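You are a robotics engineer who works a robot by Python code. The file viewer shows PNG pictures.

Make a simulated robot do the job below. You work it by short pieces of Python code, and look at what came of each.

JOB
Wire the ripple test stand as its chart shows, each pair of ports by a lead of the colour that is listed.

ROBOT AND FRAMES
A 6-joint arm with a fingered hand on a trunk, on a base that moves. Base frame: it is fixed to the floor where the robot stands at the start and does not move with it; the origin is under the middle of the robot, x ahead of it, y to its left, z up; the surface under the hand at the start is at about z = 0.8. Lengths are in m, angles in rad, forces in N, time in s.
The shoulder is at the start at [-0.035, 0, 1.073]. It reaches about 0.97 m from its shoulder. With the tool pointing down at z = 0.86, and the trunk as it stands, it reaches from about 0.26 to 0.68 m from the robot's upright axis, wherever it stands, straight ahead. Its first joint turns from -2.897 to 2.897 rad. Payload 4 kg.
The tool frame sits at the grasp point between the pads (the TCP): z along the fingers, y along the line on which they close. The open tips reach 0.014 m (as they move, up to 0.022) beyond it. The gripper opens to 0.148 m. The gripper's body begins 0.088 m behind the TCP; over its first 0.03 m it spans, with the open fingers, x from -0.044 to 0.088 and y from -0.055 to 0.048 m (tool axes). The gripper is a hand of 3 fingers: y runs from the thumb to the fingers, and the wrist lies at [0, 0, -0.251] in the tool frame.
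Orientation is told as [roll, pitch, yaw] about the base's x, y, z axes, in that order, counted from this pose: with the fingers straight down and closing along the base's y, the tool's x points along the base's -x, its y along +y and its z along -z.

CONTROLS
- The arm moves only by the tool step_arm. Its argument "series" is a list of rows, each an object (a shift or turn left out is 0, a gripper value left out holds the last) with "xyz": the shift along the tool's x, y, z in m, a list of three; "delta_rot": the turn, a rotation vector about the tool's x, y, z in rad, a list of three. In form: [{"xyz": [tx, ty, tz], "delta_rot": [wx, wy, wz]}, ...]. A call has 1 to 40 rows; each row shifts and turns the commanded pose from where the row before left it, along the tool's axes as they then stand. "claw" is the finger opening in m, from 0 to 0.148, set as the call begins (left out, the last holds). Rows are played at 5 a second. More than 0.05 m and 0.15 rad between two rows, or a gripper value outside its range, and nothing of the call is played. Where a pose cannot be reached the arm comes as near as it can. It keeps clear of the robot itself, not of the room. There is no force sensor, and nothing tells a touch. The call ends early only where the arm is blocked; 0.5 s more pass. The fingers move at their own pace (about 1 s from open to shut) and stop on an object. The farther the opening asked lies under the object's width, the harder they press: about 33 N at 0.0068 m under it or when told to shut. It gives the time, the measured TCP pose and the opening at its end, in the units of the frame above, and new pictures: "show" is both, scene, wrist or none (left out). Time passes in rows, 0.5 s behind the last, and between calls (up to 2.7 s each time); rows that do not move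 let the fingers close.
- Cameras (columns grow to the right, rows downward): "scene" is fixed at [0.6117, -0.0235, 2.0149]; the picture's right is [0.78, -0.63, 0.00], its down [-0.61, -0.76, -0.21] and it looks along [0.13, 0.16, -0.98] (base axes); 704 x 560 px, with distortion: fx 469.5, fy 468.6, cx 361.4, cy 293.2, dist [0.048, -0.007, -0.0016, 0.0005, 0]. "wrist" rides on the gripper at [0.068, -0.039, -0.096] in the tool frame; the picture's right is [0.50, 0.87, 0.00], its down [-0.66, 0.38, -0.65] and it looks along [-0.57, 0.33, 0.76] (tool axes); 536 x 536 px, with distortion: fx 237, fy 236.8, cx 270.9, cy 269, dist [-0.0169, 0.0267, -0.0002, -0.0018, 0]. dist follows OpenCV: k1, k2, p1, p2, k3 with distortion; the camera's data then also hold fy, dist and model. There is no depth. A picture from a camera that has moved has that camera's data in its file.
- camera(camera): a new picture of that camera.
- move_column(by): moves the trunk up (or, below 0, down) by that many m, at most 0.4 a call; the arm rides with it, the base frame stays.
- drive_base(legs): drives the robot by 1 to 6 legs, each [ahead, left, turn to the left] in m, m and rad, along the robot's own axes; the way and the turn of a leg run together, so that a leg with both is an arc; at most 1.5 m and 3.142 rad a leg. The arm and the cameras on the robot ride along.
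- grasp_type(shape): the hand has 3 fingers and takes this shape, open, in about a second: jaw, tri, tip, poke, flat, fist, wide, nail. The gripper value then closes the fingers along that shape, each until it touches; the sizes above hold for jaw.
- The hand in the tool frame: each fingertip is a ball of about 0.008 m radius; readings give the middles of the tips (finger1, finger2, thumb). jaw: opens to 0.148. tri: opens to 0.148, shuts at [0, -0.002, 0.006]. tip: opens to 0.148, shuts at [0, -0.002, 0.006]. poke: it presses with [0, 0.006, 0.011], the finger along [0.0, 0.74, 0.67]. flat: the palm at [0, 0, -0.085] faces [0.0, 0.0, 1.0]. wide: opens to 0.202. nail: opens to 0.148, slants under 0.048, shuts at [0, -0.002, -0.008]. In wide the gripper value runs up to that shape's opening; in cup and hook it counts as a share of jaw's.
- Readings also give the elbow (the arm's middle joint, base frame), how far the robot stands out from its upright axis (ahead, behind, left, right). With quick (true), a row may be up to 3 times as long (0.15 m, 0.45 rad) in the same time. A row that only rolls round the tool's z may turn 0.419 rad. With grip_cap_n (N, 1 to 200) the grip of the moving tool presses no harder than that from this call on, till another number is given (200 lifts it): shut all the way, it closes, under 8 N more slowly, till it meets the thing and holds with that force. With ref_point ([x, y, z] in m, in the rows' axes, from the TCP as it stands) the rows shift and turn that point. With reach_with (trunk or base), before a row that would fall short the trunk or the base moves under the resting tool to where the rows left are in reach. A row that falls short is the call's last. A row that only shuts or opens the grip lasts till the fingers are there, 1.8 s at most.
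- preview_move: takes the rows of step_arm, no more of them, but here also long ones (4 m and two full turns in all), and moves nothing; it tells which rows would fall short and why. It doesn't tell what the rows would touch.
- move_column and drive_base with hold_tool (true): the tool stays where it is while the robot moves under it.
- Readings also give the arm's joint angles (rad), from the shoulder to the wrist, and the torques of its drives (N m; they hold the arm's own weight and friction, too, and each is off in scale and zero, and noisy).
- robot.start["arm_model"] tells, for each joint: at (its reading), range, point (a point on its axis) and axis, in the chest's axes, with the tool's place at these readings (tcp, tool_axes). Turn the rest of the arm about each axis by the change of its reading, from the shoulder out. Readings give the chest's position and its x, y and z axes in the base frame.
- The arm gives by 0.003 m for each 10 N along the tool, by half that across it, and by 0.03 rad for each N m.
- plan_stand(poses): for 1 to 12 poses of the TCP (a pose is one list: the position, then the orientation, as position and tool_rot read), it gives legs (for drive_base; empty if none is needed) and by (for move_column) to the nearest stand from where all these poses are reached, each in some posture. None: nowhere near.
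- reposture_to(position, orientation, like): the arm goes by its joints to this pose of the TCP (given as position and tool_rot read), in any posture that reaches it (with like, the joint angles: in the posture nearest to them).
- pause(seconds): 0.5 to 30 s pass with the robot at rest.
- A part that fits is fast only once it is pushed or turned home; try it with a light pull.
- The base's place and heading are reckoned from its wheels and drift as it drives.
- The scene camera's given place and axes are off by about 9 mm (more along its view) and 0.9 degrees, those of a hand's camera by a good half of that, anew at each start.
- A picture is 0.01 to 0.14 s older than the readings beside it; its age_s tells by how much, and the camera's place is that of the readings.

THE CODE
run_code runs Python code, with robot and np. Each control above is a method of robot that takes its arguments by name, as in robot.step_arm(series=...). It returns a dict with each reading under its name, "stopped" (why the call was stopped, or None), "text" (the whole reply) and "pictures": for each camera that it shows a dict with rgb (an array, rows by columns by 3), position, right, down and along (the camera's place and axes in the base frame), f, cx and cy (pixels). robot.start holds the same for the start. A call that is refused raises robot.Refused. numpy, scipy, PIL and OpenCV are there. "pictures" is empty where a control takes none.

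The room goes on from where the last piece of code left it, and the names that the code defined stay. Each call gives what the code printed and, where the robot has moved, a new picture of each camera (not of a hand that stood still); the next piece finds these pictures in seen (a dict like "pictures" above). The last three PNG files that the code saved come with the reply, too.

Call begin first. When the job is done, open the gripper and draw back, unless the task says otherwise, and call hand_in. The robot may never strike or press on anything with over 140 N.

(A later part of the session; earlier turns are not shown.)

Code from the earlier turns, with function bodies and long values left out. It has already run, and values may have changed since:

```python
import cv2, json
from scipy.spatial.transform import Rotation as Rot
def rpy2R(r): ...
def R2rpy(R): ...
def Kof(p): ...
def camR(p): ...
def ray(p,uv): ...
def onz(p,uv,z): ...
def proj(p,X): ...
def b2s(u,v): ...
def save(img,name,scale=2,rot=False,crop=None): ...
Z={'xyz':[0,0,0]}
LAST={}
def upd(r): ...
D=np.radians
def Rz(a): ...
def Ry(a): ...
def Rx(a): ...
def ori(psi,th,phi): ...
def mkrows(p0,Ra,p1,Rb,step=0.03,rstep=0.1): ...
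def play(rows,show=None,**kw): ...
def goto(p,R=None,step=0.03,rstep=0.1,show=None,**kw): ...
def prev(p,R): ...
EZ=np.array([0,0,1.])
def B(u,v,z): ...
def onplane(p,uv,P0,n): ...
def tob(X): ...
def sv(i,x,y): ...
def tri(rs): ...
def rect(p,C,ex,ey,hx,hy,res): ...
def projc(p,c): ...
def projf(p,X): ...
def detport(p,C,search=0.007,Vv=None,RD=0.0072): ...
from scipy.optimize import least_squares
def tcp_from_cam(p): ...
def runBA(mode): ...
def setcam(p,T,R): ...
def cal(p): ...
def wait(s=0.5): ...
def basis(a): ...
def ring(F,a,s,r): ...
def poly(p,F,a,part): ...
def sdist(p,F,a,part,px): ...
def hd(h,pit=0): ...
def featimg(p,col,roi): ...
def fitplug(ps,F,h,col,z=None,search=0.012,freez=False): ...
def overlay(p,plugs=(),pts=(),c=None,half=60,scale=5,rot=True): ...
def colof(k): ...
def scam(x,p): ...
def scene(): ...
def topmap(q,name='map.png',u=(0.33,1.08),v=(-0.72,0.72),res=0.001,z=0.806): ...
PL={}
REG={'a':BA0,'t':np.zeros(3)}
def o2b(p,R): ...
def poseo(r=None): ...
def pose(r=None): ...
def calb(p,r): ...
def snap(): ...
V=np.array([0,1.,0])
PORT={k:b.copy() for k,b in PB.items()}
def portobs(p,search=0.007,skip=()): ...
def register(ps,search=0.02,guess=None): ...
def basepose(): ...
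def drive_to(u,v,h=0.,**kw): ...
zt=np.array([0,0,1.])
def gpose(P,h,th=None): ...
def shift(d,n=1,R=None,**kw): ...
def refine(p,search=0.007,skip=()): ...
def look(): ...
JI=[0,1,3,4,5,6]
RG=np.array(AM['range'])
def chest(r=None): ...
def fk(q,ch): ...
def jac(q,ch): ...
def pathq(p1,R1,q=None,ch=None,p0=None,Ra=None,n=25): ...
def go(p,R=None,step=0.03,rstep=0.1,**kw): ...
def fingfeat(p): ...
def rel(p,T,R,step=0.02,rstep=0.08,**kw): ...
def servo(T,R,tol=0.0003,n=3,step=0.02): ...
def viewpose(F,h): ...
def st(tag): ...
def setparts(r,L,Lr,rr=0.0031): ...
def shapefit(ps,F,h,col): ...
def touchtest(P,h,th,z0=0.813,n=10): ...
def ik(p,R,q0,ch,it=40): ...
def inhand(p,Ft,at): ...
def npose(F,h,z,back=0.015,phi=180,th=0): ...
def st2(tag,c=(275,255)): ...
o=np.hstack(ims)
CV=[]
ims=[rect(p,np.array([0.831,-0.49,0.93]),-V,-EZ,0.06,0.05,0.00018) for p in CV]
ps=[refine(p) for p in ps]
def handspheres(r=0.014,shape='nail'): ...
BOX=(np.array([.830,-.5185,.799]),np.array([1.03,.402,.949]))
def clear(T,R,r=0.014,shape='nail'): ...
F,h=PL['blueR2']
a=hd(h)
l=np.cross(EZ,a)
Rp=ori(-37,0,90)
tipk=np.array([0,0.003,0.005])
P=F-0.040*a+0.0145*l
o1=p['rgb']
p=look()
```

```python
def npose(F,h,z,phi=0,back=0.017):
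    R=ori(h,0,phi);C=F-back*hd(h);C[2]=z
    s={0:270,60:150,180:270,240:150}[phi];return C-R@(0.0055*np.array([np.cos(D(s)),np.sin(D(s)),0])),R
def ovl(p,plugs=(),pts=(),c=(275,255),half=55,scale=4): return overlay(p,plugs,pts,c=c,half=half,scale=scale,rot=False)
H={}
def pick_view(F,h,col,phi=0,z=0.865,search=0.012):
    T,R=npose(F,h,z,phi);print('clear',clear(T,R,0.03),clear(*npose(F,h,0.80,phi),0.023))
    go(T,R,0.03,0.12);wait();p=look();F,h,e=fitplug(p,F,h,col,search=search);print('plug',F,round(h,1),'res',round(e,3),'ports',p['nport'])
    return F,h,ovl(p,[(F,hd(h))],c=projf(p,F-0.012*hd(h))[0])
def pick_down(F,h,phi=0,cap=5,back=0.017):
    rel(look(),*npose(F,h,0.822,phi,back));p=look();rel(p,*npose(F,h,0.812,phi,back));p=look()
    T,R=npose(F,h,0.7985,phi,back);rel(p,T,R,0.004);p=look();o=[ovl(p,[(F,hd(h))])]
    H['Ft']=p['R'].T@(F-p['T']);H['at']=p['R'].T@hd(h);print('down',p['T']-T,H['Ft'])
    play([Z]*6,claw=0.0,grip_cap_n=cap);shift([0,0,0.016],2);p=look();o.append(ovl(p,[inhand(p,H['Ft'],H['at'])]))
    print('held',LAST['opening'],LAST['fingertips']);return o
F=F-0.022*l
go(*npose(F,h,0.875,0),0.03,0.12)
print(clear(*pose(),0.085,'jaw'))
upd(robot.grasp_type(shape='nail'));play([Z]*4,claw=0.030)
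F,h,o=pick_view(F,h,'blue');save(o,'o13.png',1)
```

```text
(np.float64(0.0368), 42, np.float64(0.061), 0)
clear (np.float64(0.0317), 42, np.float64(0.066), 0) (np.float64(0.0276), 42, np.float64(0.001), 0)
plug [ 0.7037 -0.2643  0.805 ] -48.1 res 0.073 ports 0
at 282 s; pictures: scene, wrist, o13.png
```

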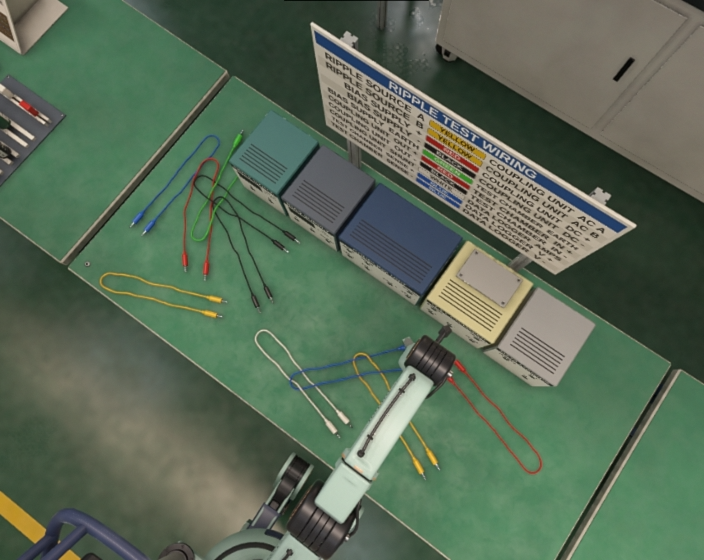

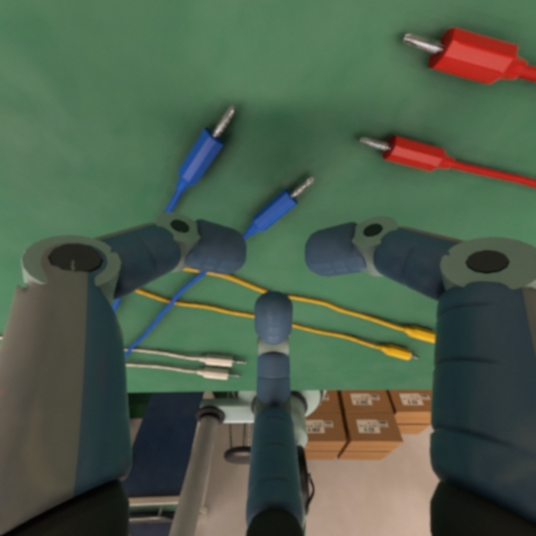

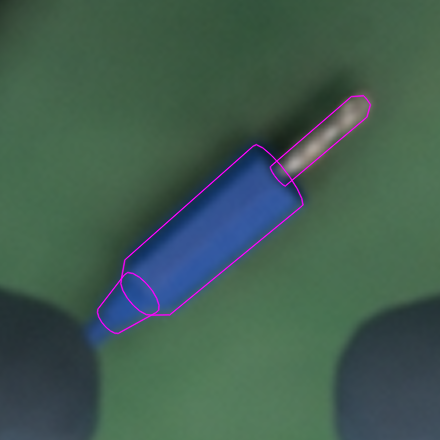

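```python
o=pick_down(F,h,0);save(np.hstack(o),'o14.png',1)
VX_R=np.array([0.830,-0.5185,0.949])
def cornerpose(VX,phi,apex,depth):
    R=ori(0,90,phi);return VX-R@np.array([apex[0],apex[1],-depth]),R
T,R=cornerpose(VX_R,-22,(-0.0125,-0.004),-0.04);print(T,clear(*cornerpose(VX_R,-22,(-0.0125,-0.004),0.018),0.012))
print(LAST['joint angles'])
q,e=ik(T,R,[0.4,0.3,0,1.3,-0.8,-0.6,2.],chest());print(q,e)
for k in('V_-','SEN-','IN_+','OUT+'):
    q2,e=ik(PORT[k]-[0.02,0,0],ori(0,78,30),q,chest());print(k,q2,e)
```

```text
down [ 0.001  -0.0008  0.0019] [ 0.0157 -0.0053 -0.0047]
held 0.0165 [[0.0114, 0.0083, -0.0091], [-0.0131, 0.0068, -0.0074], [-0.0001, -0.0172, -0.0076]]
[ 0.79   -0.5269  0.9591] (np.float64(0.0021), 6, np.float64(0.0951), 44)
[-0.003, 0.546, 0.0, 0.969, 0.003, 1.384, 2.412]
[ 0.5362  0.4398  0.      1.5445 -0.7288 -0.8436  2.6341] 1.9244736382113443e-07
V_- [ 0.4212  0.526   0.      1.5717 -0.698  -0.693   1.6361] 2.3458040481725338e-06
SEN- [ 0.1415  0.4238  0.      1.7412 -0.2404 -0.6447  1.2454] 1.0254533808204063e-05
IN_+ [-0.1018  0.4176  0.      1.7515  0.1668 -0.6412  0.9089] 1.8815117561748587e-05
OUT+ [-0.3425  0.4829  0.      1.6449  0.5629 -0.6752  0.5762] 5.894342742252725e-05
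at 287 s; pictures: scene, wrist, o14.png
```

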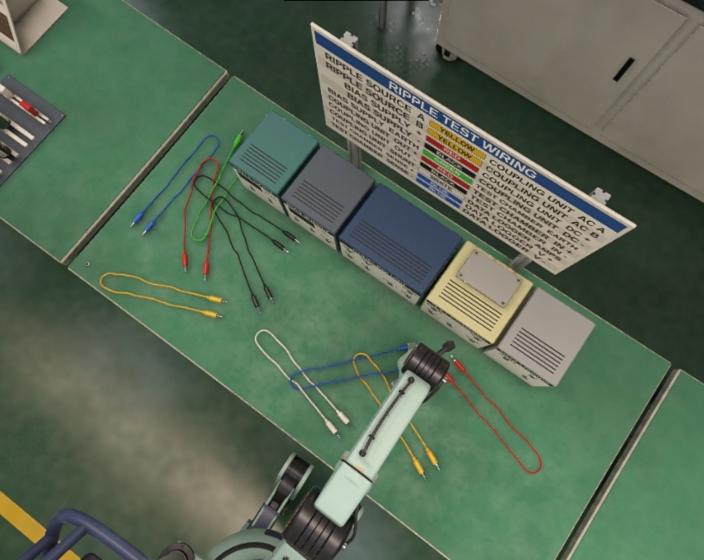

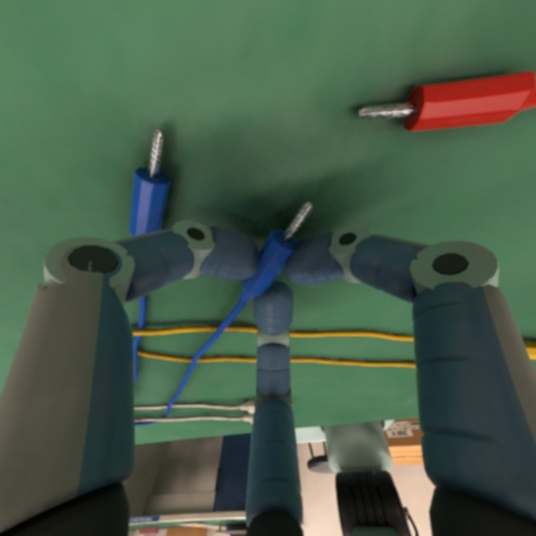

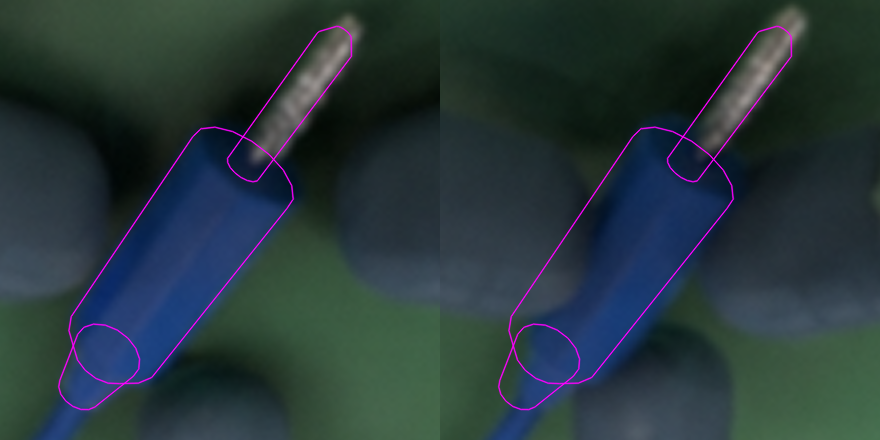

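```python
def b2o(p,R): M=Rz(REG['a']);return M@p+REG['t'],M@R
def repost(T,R,qg,do=True,r=0.014):
    ch=chest();q1,e=ik(np.array(T,float),R,qg,ch);q0=np.array(LAST['joint angles'])
    assert e<1e-3 and (np.minimum(q1-RG[:,0],RG[:,1]-q1)[JI]>0.03).all(),(q1,e)
    path=[fk(q0+(q1-q0)*s,ch)[:2] for s in np.linspace(0,1,15)];cl=np.array([clear(a,b,r) for a,b in path]);X=np.array([a for a,b in path])
    print('repost',q1.round(2),'min box/table',cl[:,0].min(),cl[:,2].min(),'range',X.min(0).round(3),X.max(0).round(3))
    assert cl[:,0].min()>0.015 and cl[:,2].min()>0.02
    if do:
        p,Ro=b2o(np.array(T,float),R);t0=LAST['clock']
        r=upd(robot.reposture_to(position=p.tolist(),orientation=R2rpy(Ro).tolist(),like=q1.tolist()));print(r['stopped'],r['joint angles'],round(r['clock']-t0,1),pose()[0],chest()[0])
shift([0,0,0.03],3);T,R=pose();go([0.63,-0.30,0.91],R,0.02)
repost([0.72,-0.42,0.97],ori(0,90,-22),[0.3,0.3,0,1.6,-0.5,-0.9,2.4])
p=look();print(LAST['opening'],LAST['fingertips'])
save(ovl(p,[inhand(p,H['Ft'],H['at'])]),'o15.png',1)
```

```text
repost [ 0.4   0.17  0.    1.96 -0.51 -0.89  2.4 ] min box/table 0.0553 0.0627 range [ 0.629 -0.456  0.881] [ 0.759 -0.3    0.97 ]
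Traceback (most recent call last):
  File "code37", line 13, in <module>
    repost([0.72,-0.42,0.97],ori(0,90,-22),[0.3,0.3,0,1.6,-0.5,-0.9,2.4])
    ~~~~~~^^^^^^^^^^^^^^^^^^^^^^^^^^^^^^^^^^^^^^^^^^^^^^^^^^^^^^^^^^^^^^^
  File "code37", line 11, in repost
    r=upd(robot.reposture_to(position=p.tolist(),orientation=R2rpy(Ro).tolist(),like=q1.tolist()));print(r['stopped'],r['joint angles'],round(r['clock']-t0,1),pose()[0],chest()[0])
          ~~~~~~~~~~~~~~~~~~^^^^^^^^^^^^^^^^^^^^^^^^^^^^^^^^^^^^^^^^^^^^^^^^^^^^^^^^^^^^^^^^^^^^^
Refused: it found no way there; nothing moved
at 290 s; pictures: scene, wrist
```

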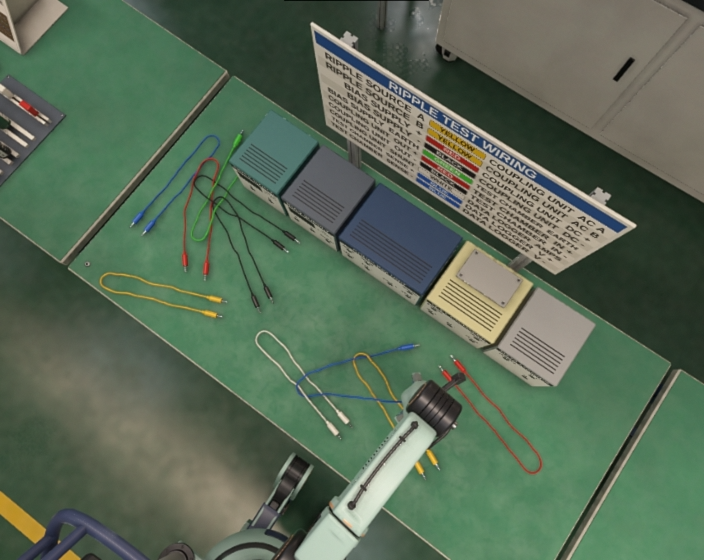

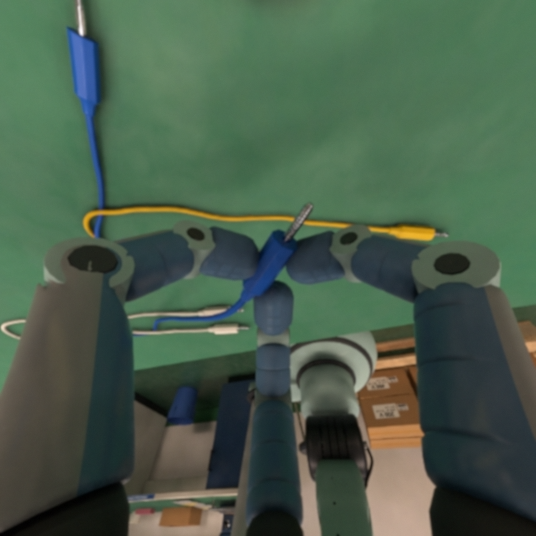

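```python
def jrows(q0,q1,ch,dq=0.08,dx=0.025):
    L=sum(np.linalg.norm(fk(q0+(q1-q0)*(s+.1),ch)[0]-fk(q0+(q1-q0)*s,ch)[0]) for s in np.arange(0,1,.1))
    n=int(max(np.ceil(np.abs(q1-q0).max()/dq),np.ceil(L/dx),1))
    while True:
        P=[fk(q0+(q1-q0)*s,ch)[:2] for s in np.linspace(0,1,n+1)]
        rows=[{'xyz':(A.T@(b-a)).tolist(),'delta_rot':Rot.from_matrix(A.T@Bm).as_rotvec().tolist()} for (a,A),(b,Bm) in zip(P[:-1],P[1:])]
        if max(np.linalg.norm(r['delta_rot']) for r in rows)<0.13 and max(np.linalg.norm(r['xyz']) for r in rows)<0.04: return rows,P
        n+=1
def jgo(T,R,qg,r=0.014,minbox=0.015,mintab=0.02,**kw):
    ch=chest();q1,e=ik(np.array(T,float),R,qg,ch);q0=np.array(LAST['joint angles'])
    assert e<1e-3 and (np.minimum(q1-RG[:,0],RG[:,1]-q1)[JI]>0.03).all(),(q1,e)
    rows,P=jrows(q0,q1,ch);cl=np.array([clear(a,b,r) for a,b in P])
    assert cl[:,0].min()>minbox and cl[:,2].min()>mintab,(cl[:,0].min(),cl[:,2].min())
    play(rows,**kw);dq=np.abs(np.array(LAST['joint angles'])-q1).max()
    if dq>0.1: print('jgo off',q1.round(2),LAST['joint angles'])
    return dq
print(jgo([0.72,-0.42,0.97],ori(0,90,-22),[0.3,0.3,0,1.6,-0.5,-0.9,2.4]),LAST['joint angles'],pose()[0])
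p=look();print(LAST['opening'],LAST['fingertips'])
save(ovl(p,[inhand(p,H['Ft'],H['at'])]),'o15.png',1)
```

```text
0.003725948600253326 [0.4, 0.168, 0.0, 1.96, -0.51, -0.888, 2.395] [ 0.7203 -0.4193  0.9706]
0.0171 [[0.0131, 0.0065, -0.0085], [-0.0131, 0.0068, -0.0094], [0.0002, -0.0172, -0.0089]]
at 296 s; pictures: scene, wrist, o15.png
```

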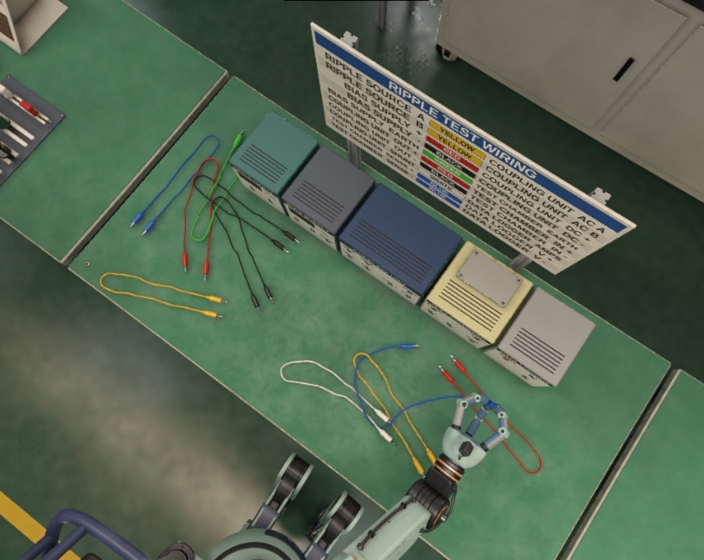

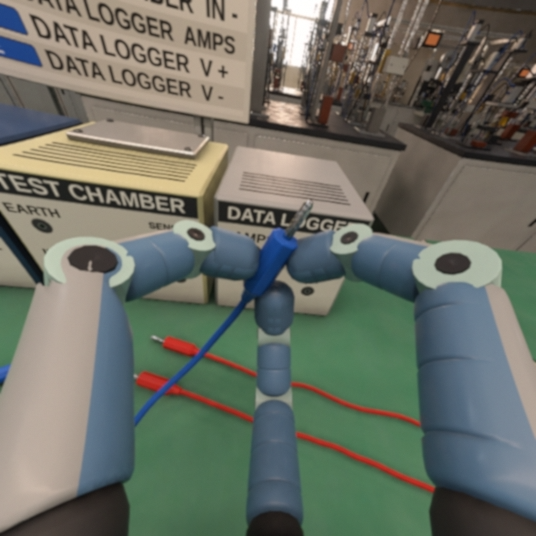

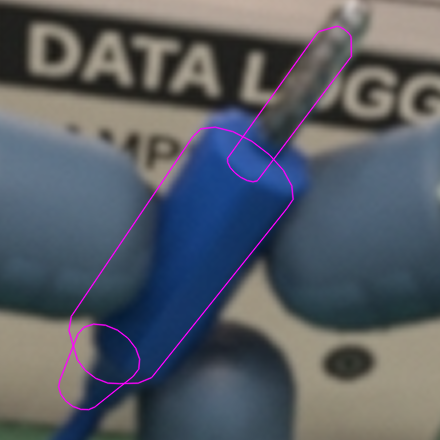

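```python
APX=(-0.0125,-0.004)
go(*cornerpose(VX_R,-22,APX,-0.04),0.02);p=look();print(p['nport'],p.get('e'));o1=p['rgb']
p=servo(*cornerpose(VX_R,-22,APX,-0.008),tol=0.0005,n=2);print(p['nport'],p.get('e'),p['R'].T@(VX_R-p['T']))
save(np.hstack([ovl(p,[],[VX_R],half=80,scale=4)]),'o16.png',1)
topmap(scene(),'m2.png',v=(-0.72,0.2),u=(0.35,0.9),res=0.001);
```

```text
2 [-0.0007  0.0014 -0.0027 -0.0008  0.0002  0.0014]
1 [-0.001   0.0005 -0.0003  0.      0.0001  0.0001] [-0.0116 -0.0046  0.0075]
at 300 s; pictures: scene, wrist, o16.png, m2.png
```

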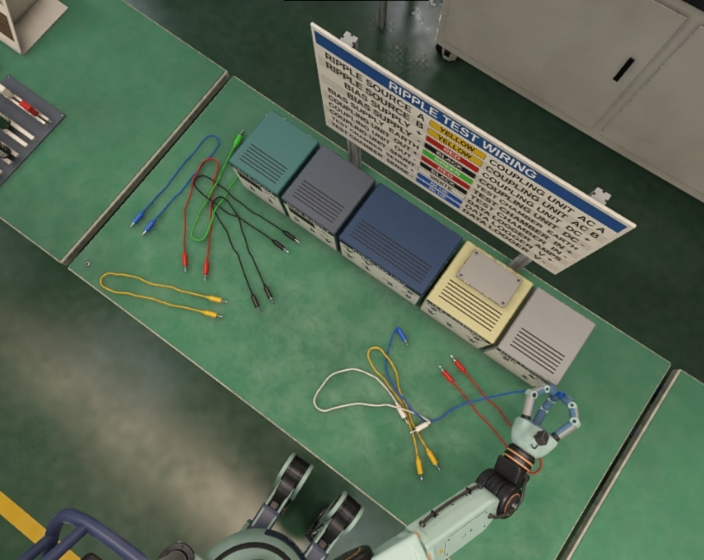

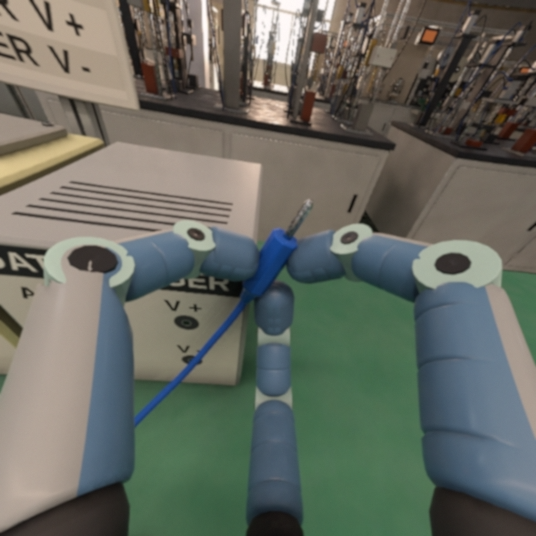

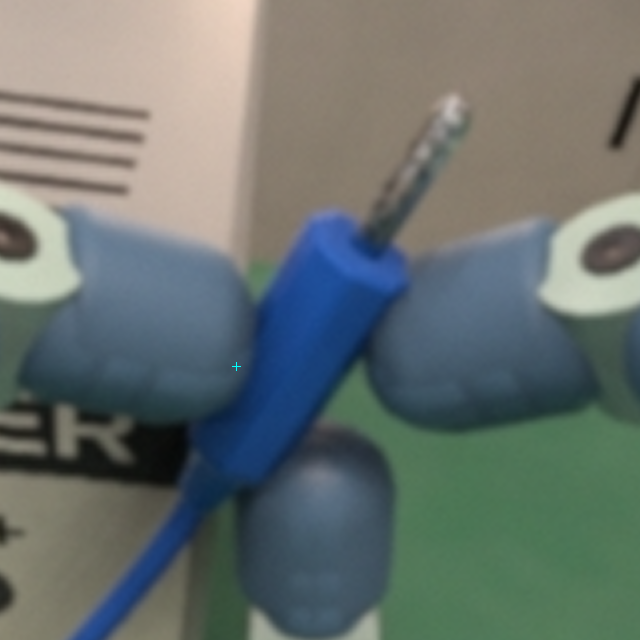

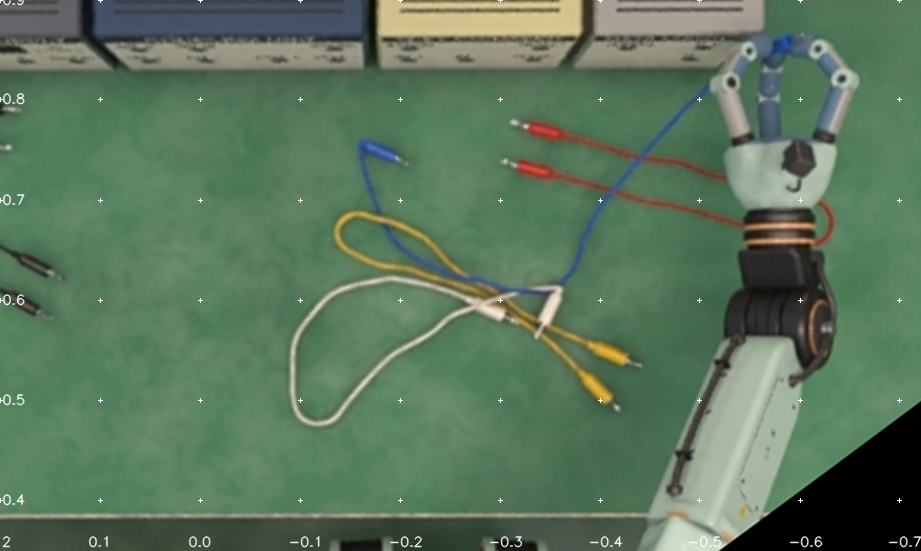

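```python
ims=[]
rel(p,*cornerpose(VX_R,-22,(-0.012,-0.004),0.0),0.004)
for i in range(7):
    p=look();ims.append(ovl(p,[],[VX_R],half=55,scale=3));print(p['R'].T@(VX_R-p['T']),LAST['opening'],LAST['fingertips'],np.array(LAST['joint torques'])[[0,1,3]])
    if i<6: shift([0.003,0,0],2)
ims.append(ims[-1]*0)
save(np.vstack([np.hstack(ims[:4]),np.hstack(ims[4:])]),'o17.png',1)
```

```text
[-0.0129 -0.0037 -0.0001] 0.0171 [[0.0131, 0.0065, -0.0085], [-0.0131, 0.0068, -0.0094], [0.0002, -0.0172, -0.0089]] [  2.27 -23.05  -8.09]
[-0.0132 -0.0038 -0.0028] 0.0173 [[0.0131, 0.0065, -0.0085], [-0.0131, 0.0068, -0.0094], [0.0002, -0.0172, -0.0089]] [  1.89 -22.53  -8.41]
[-0.0125 -0.0036 -0.0062] 0.0165 [[0.0131, 0.0065, -0.0085], [-0.0122, 0.0077, -0.0089], [-0.0006, -0.0158, -0.009]] [  2.07 -22.33  -8.7 ]
[-0.0135 -0.0036 -0.0085] 0.0154 [[0.0116, 0.0074, -0.0089], [-0.0122, 0.0077, -0.0089], [-0.0006, -0.0158, -0.009]] [  1.59 -22.37  -8.59]
[-0.0115 -0.0038 -0.0129] 0.0154 [[0.0126, 0.0074, -0.0089], [-0.0117, 0.0055, -0.0087], [-0.0003, -0.0161, -0.0088]] [  2.02 -22.77  -8.35]
[-0.0115 -0.0035 -0.0158] 0.0153 [[0.0126, 0.0074, -0.0089], [-0.0122, 0.0051, -0.0085], [-0.0003, -0.0161, -0.0088]] [  1.79 -22.97  -8.28]
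[-0.0123 -0.0038 -0.0185] 0.0131 [[0.012, 0.0073, -0.0079], [-0.0108, 0.0063, -0.0092], [-0.0005, -0.0155, -0.008]] [  1.75 -23.11  -8.77]
at 306 s; pictures: scene, wrist, o17.png
```

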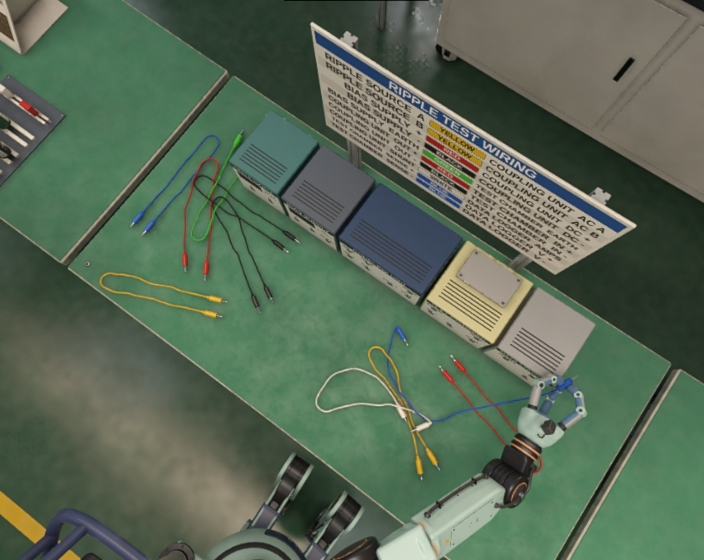

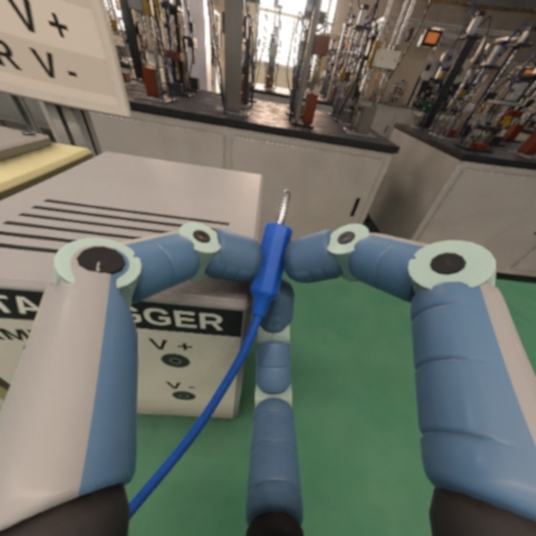

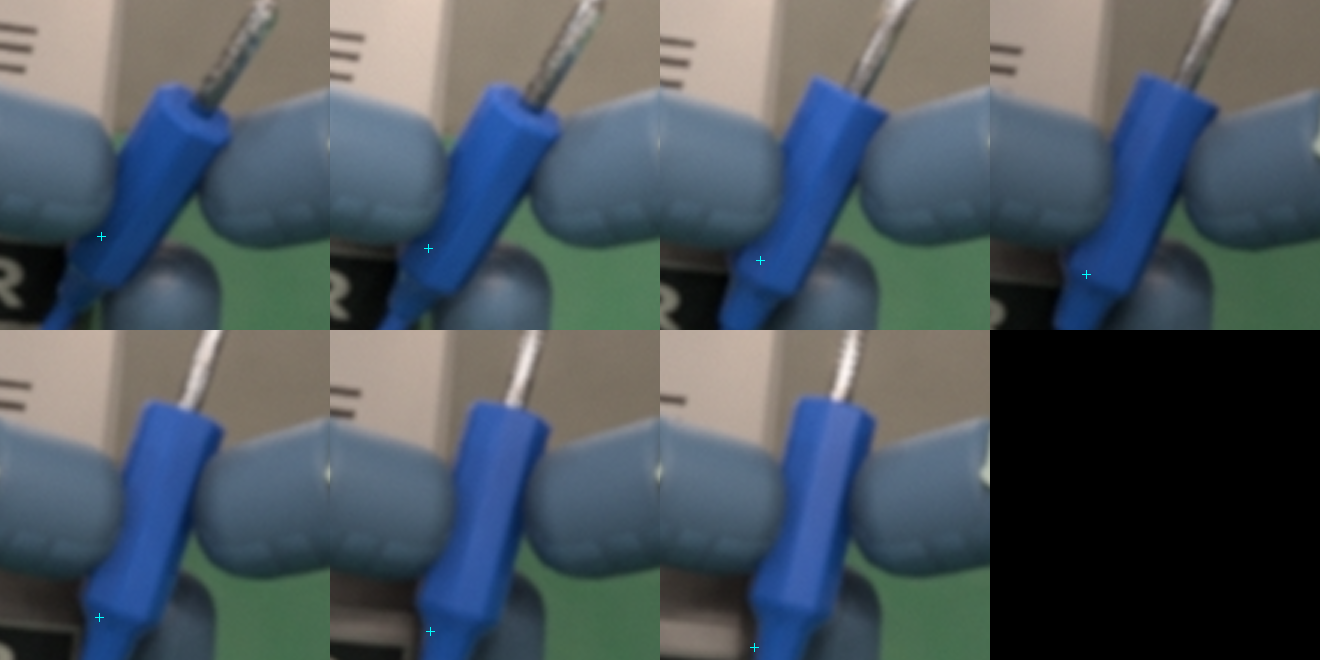

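```python
from scipy.ndimage import map_coordinates, gaussian_filter1d
FW={'blue':(-1.3,-0.3,1.2),'red':(1.2,-1.0,-0.3),'yellow':(1.0,0.1,-1.1),'green':(-0.3,1.2,-1.0),'white':(1.0,0.1,-0.2),'black':(-0.2,-0.6,-0.6)}
def toolcam(p): return setcam(dict(p),np.zeros(3),np.eye(3))
def fingermask(pc,px,tips,rad=0.0098):
    m=np.zeros(len(px),bool)
    for t,az in((tips[0],30),(tips[2],270)):
        e=np.array([np.cos(D(az)),np.sin(D(az)),0])
        for s in(0.002,0.007,0.012,0.018):
            C=np.array(t)+e*s;uv=projf(pc,C)[0];dd=(C-pc['position'])@pc['along']
            m|=np.linalg.norm(px-uv,axis=1)<rad*237/dd
    return m
def silpts(pc,F,a,parts=('body','rel'),step=1.5):
    P=[];N=[];K=[]
    for k in parts:
        v,_=poly(pc,F,a,k)
        for i in range(len(v)):
            A,Bq=v[i],v[(i+1)%len(v)];L=np.linalg.norm(Bq-A);n=np.array([(Bq-A)[1],-(Bq-A)[0]])/L
            m=max(1,int(L/step))
            for s in(np.arange(m)+.5)/m: P.append(A+(Bq-A)*s);N.append(n);K.append(k)
    P,N,K=np.array(P),np.array(N),np.array(K);keep=np.ones(len(P),bool)
    for k in('body','rel','pin','cab'):
        keep&=(K==k)|(sdist(pc,F,a,k,P)>(0.3 if k in('body','rel') else 1.2))
    return P[keep],N[keep]
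def unpack(x,F0,a0):
    e1,e2=basis(a0);a=a0+e1*x[3]+e2*x[4];a/=np.linalg.norm(a);return F0-0.017*a0+x[:3]+0.017*a,a
def axdist(F,a,tips):
    d=np.array(tips)-F;return np.linalg.norm(d-np.outer(d@a,a),axis=1)
DC=np.array([0.0122,0.0122,0.0122])
def fithand(p,col,F,a,tips,ranges=(7,5,3,2.5,2.5),verbose=True,sc=0.0008):
    pc=toolcam(p);f=p['rgb'].astype(float)@np.array(FW[col]);F=np.array(F,float);a=np.array(a,float);a/=np.linalg.norm(a);rb=0.0063
    for rg in ranges:
        setparts(rb,.030,.0405,.0029)
        P,N=silpts(pc,F,a);k=~fingermask(pc,P,tips);P,N=P[k],N[k]
        ts=np.arange(-rg-1,rg+1.01,0.25);Q=P[:,None]+N[:,None]*ts[None,:,None]
        pr=map_coordinates(f,[Q[...,1],Q[...,0]],order=3 if rg<4 else 1);g=-gaussian_filter1d(pr,2,axis=1,order=1)*4
        g=g[:,4:-4];t2=ts[4:-4];j=np.clip(g.argmax(1),1,len(t2)-2);I=np.arange(len(P));gm=g[I,j]
        den=g[I,j-1]-2*gm+g[I,j+1];off=np.clip(0.5*(g[I,j-1]-g[I,j+1])/np.where(den<-1e-6,den,-1e-6),-1,1)
        E=P+N*(t2[j]+off*.25)[:,None];ok=(gm>max(4,0.25*np.percentile(gm,75)))&(np.abs(t2[j])<rg-0.3);E=E[ok]
        def rf(x):
            G,b=unpack(x,F,a);setparts(0.0063+x[5],.030,.0405,.0029)
            return np.r_[np.minimum(sdist(pc,G,b,'body',E),sdist(pc,G,b,'rel',E))/(0.5+0.1*rg),(axdist(G,b,tips)-DC)/sc,x[5]/0.00015,x[:3]/0.006,x[3:5]/0.3]
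        h_=np.array([1e-4]*3+[4e-3]*2+[5e-5]);x0=np.zeros(6);x0[5]=rb-0.0063
        s=least_squares(rf,x0,loss='cauchy',x_scale=h_*5,jac=lambda x:np.array([(rf(x+d)-rf(x-d))/(2*d.sum()) for d in np.diag(h_)]).T,max_nfev=12)
        F,a=unpack(s.x,F,a);rb=0.0063+s.x[5]
    r_=s.fun[:len(E)]*(0.5+0.1*rg);setparts(.0063,.030,.0405,.0029)
    if verbose: print('hand F',F,'a',a,'beta',round(np.degrees(np.arccos(a[2])),1),'n',len(E),'/',len(P),'mad',round(np.median(np.abs(r_)),2),'d',axdist(F,a,tips)*1000,'r',round(rb*1e3,2))
    H['E']=E;return F,a
def ovh(p,F,a,pts=(),half=70,scale=4,c=(272,255)):
    im=ovl(p,[inhand(p,F,a)],pts,c=c,half=half,scale=scale)
    for e in H.get('E',[]): cv2.circle(im,(int(round((e[0]-int(c[0]-half))*scale)),int(round((e[1]-int(c[1]-half))*scale))),1,(255,255,0),-1)
    return im
a0=np.array([np.cos(D(50)),0,np.sin(D(50))]);F0=np.array([0,-0.003,-0.008])+0.018*a0
Ft,at=fithand(p,'blue',F0,a0,LAST['fingertips']);o1=ovh(p,Ft,at)
shift([-0.012,0,0],3);p=look()
Ft,at=fithand(p,'blue',Ft,at,LAST['fingertips']);print(LAST['opening'],LAST['fingertips']);save(np.hstack([o1,ovh(p,Ft,at)]),'o18.png',1)
```

```text
hand F [ 0.0149 -0.0056  0.0079] a [ 0.6695 -0.1318  0.7311] beta 43.0 n 97 / 100 mad 0.21 d [13.9178 10.7735 12.7525] r 6.22
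hand F [ 0.0152 -0.0059  0.0075] a [ 0.6903 -0.1482  0.7082] beta 44.9 n 92 / 95 mad 0.23 d [13.0294 10.2958 12.7769] r 6.21
0.013 [[0.0122, 0.0058, -0.0082], [-0.0108, 0.0063, -0.0092], [-0.0005, -0.0155, -0.008]]
at 307 s; pictures: scene, wrist, o18.png
```

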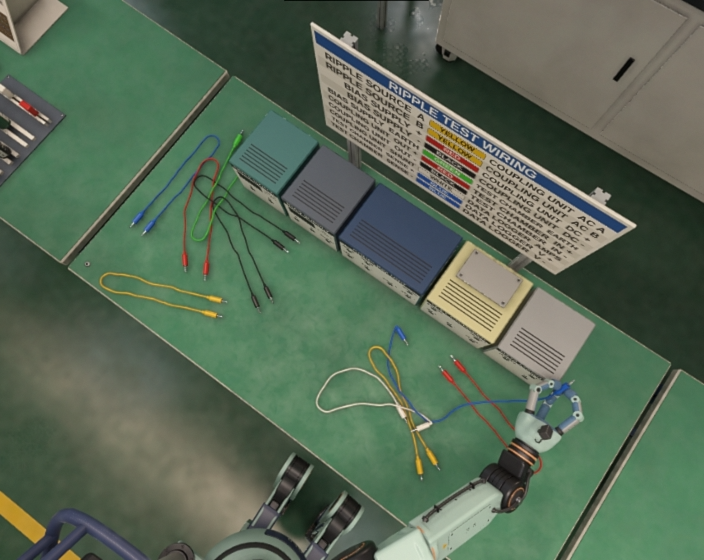

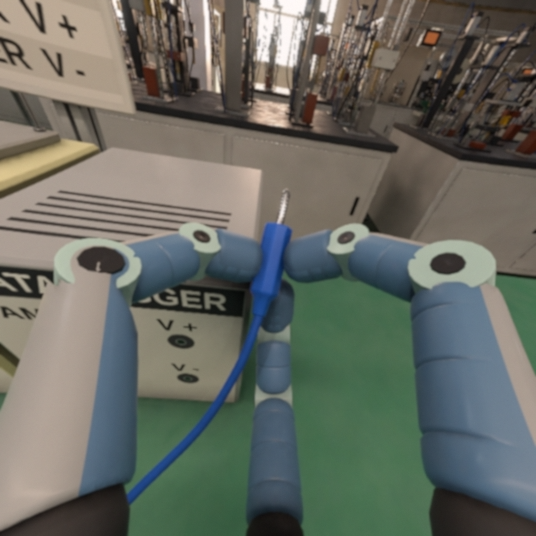

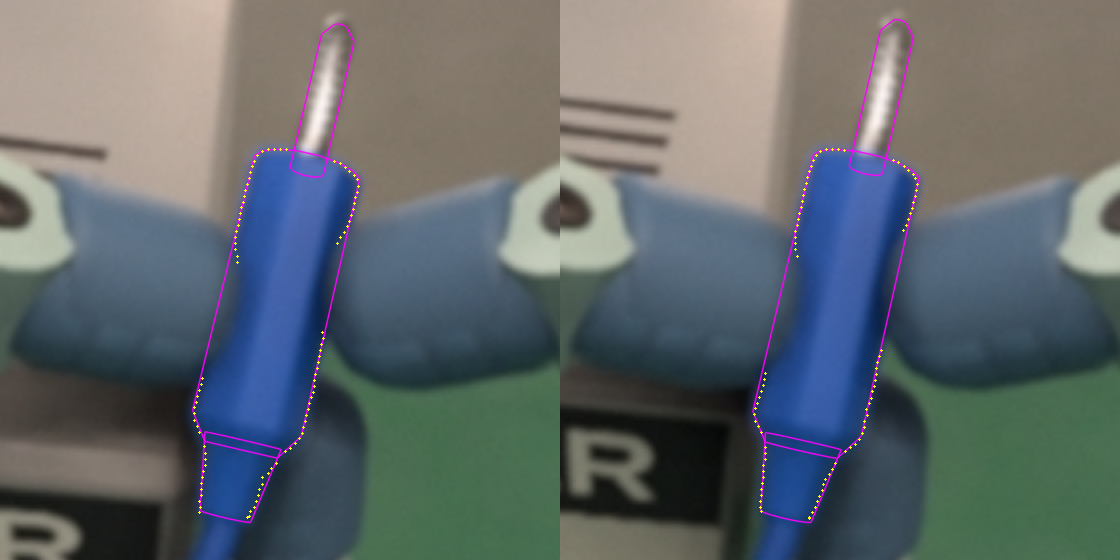

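```python
shift([-0.03,0,0],3);ims=[]
for cap in(12,25,4,25):
    play([Z]*6,grip_cap_n=cap);p=look();Ft,at=fithand(p,'blue',Ft,at,LAST['fingertips']);print(cap,LAST['opening'],LAST['fingertips']);ims.append(ovh(p,Ft,at,scale=2.5 if False else 3))
save(np.hstack(ims),'o19.png',1)
```

```text
hand F [ 0.0156 -0.0053  0.0063] a [ 0.6682 -0.0991  0.7373] beta 42.5 n 85 / 86 mad 0.19 d [11.2401 10.4351 11.0204] r 6.28
12 0.0112 [[0.0088, 0.0061, -0.0097], [-0.0088, 0.0052, -0.01], [0.0, -0.0141, -0.0089]]
hand F [ 0.0161 -0.0057  0.0054] a [ 0.652  -0.0902  0.7529] beta 41.2 n 86 / 88 mad 0.18 d [11.3379  9.1207 10.7254] r 6.19
25 0.0101 [[0.008, 0.0063, -0.0113], [-0.0068, 0.0035, -0.0115], [0.0, -0.0141, -0.0089]]
hand F [ 0.0157 -0.0067  0.0071] a [ 0.6099 -0.1856  0.7704] beta 39.6 n 86 / 87 mad 0.28 d [10.9487 12.2055 11.621 ] r 6.3
4 0.0102 [[0.0105, 0.0058, -0.0083], [-0.0105, 0.0039, -0.0082], [0.0, -0.0141, -0.0089]]
hand F [ 0.0149 -0.0055  0.0075] a [ 0.4909 -0.0997  0.8655] beta 30.1 n 81 / 82 mad 0.19 d [10.0826 11.7604 10.7577] r 6.27
25 0.0083 [[0.0097, 0.0056, -0.0099], [-0.0064, 0.0033, -0.0098], [-0.0001, -0.0128, -0.0085]]
at 314 s; pictures: scene, wrist, o19.png
```

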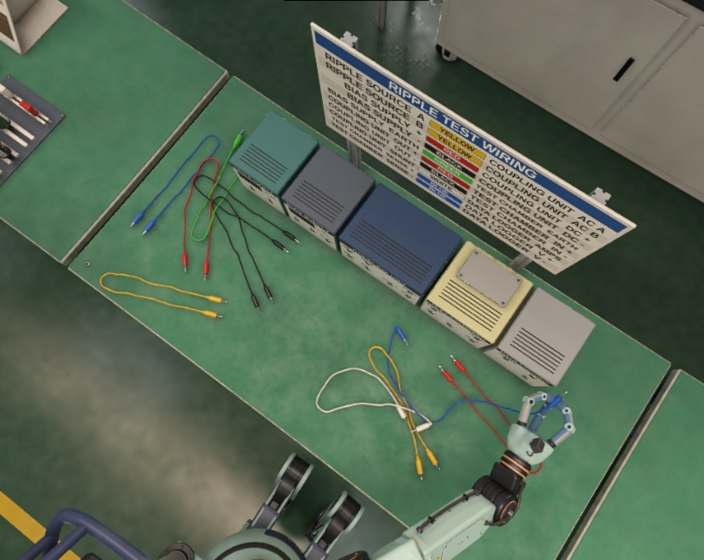

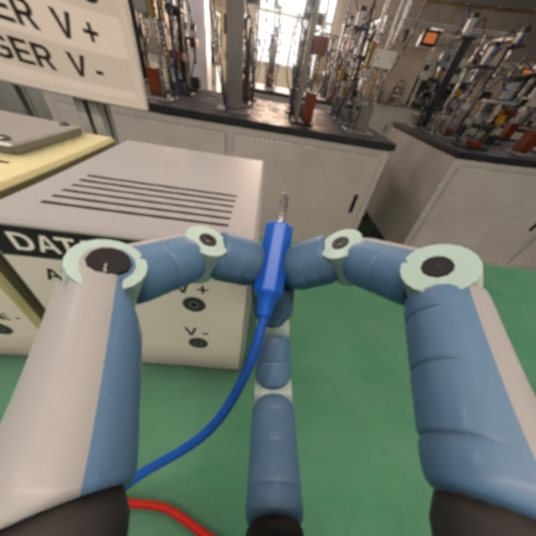

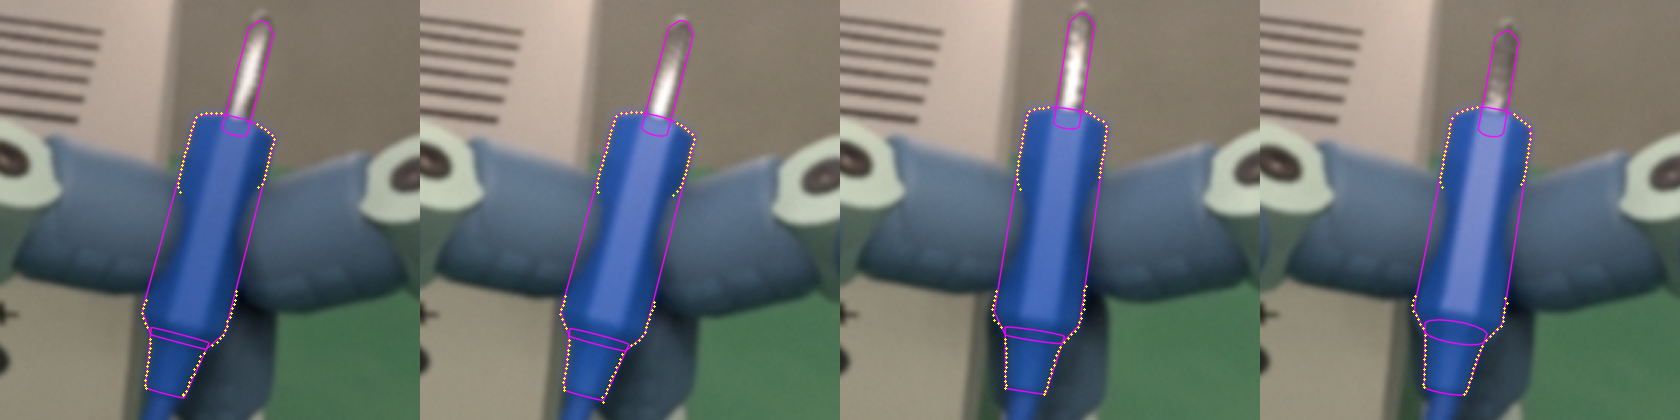

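```python
ims=[];HV=[]
for cap in(4,25,4,25):
    play([Z]*4,grip_cap_n=cap);p=look();Ft,at=fithand(p,'blue',Ft,at,LAST['fingertips']);print(cap,LAST['opening'],LAST['fingertips']);ims.append(ovh(p,Ft,at,scale=3));HV.append((p,Ft,at,LAST['fingertips']))
wait(6);p=look();Ft,at=fithand(p,'blue',Ft,at,LAST['fingertips'])
save(np.hstack(ims),'o20.png',1)
```

```text
hand F [ 0.0157 -0.0075  0.0076] a [ 0.5883 -0.2308  0.775 ] beta 39.2 n 84 / 86 mad 0.24 d [10.7097 12.2255 11.4653] r 6.29
4 0.0091 [[0.0099, 0.006, -0.0086], [-0.0091, 0.005, -0.0074], [0.0001, -0.0137, -0.0085]]
hand F [ 0.0145 -0.0055  0.0085] a [ 0.4827 -0.1094  0.869 ] beta 29.7 n 75 / 77 mad 0.12 d [10.0591  9.0467 10.0687] r 6.25
25 0.0077 [[0.0091, 0.0057, -0.0102], [-0.0044, 0.0028, -0.0107], [-0.0008, -0.0119, -0.0092]]
hand F [ 0.0151 -0.0071  0.0085] a [ 0.5301 -0.2041  0.823 ] beta 34.6 n 84 / 86 mad 0.21 d [10.6623 12.2154 11.6626] r 6.3
4 0.0083 [[0.011, 0.0056, -0.008], [-0.0081, 0.006, -0.0093], [-0.0002, -0.0137, -0.0087]]
hand F [ 0.0225 -0.0112  0.0025] a [ 0.7663 -0.2247  0.6019] beta 53.0 n 24 / 85 mad 0.31 d [11.7617 12.5911  7.7322] r 6.26
25 0.0 [[0.0062, 0.005, -0.0074], [-0.0061, 0.0024, -0.0066], [-0.0003, -0.009, -0.0064]]
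hand F [ 0.0294 -0.0166 -0.0038] a [ 0.8655 -0.3223  0.3834] beta 67.5 n 33 / 86 mad 0.17 d [12.1982 12.3176  8.5349] r 6.24
at 324 s; pictures: scene, wrist, o20.png
```

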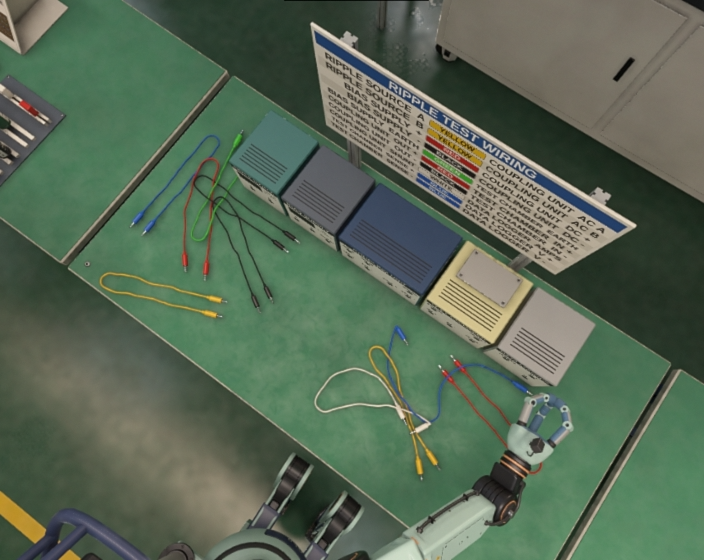

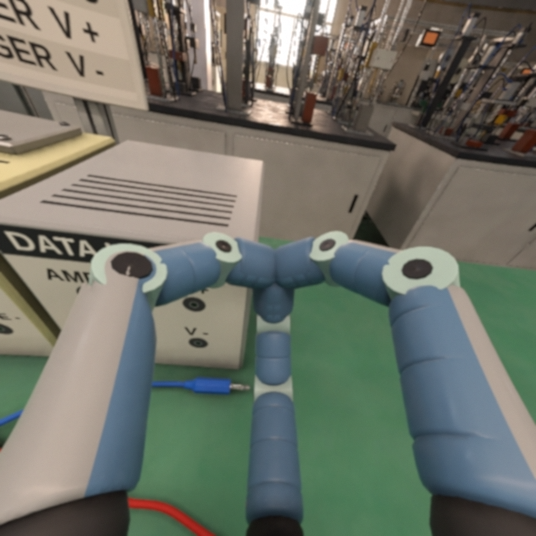

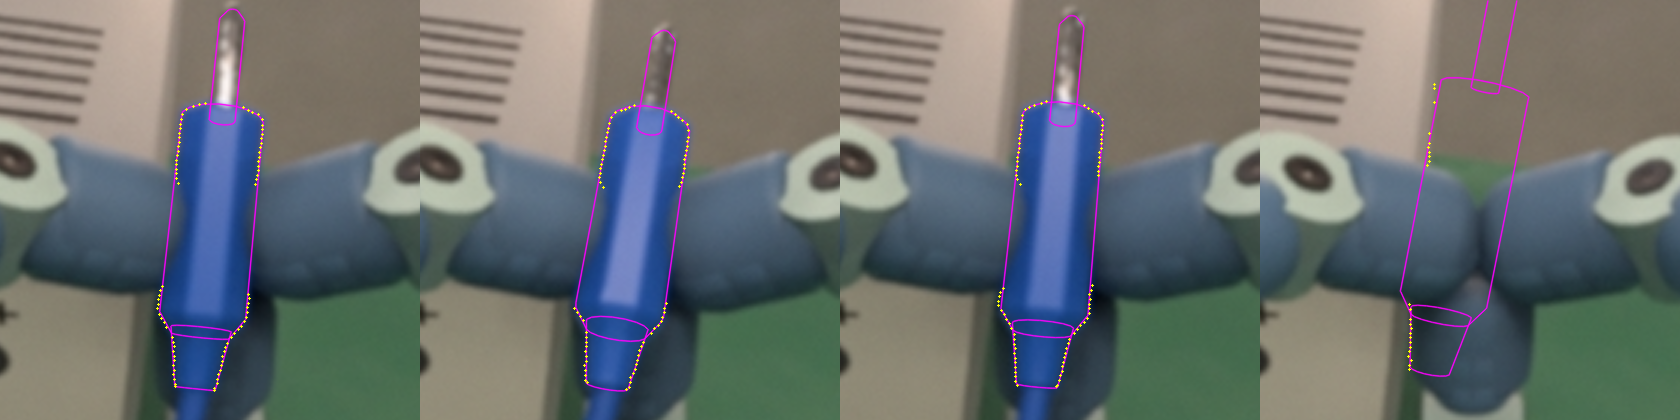

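```python
play([Z]*3,claw=0.03,grip_cap_n=5)
go([0.72,-0.50,1.0],ori(0,85,-10),0.03)
jgo([0.40,-0.62,1.0],ori(0,5,150),[1.0,0,0,1.6,0,1.3,-1.9],claw=0.148,r=0.08)
go([0.29,-0.66,0.86],ori(25,5,150),0.04);wait();p=snap()
save(p['rgb'],'under.png',1.6,rot=True)
topmap(scene(),'m3.png',v=(-0.72,0.2),u=(0.35,0.9),res=0.001);
```

```text
at 342 s; pictures: scene, wrist, under.png, m3.png
```

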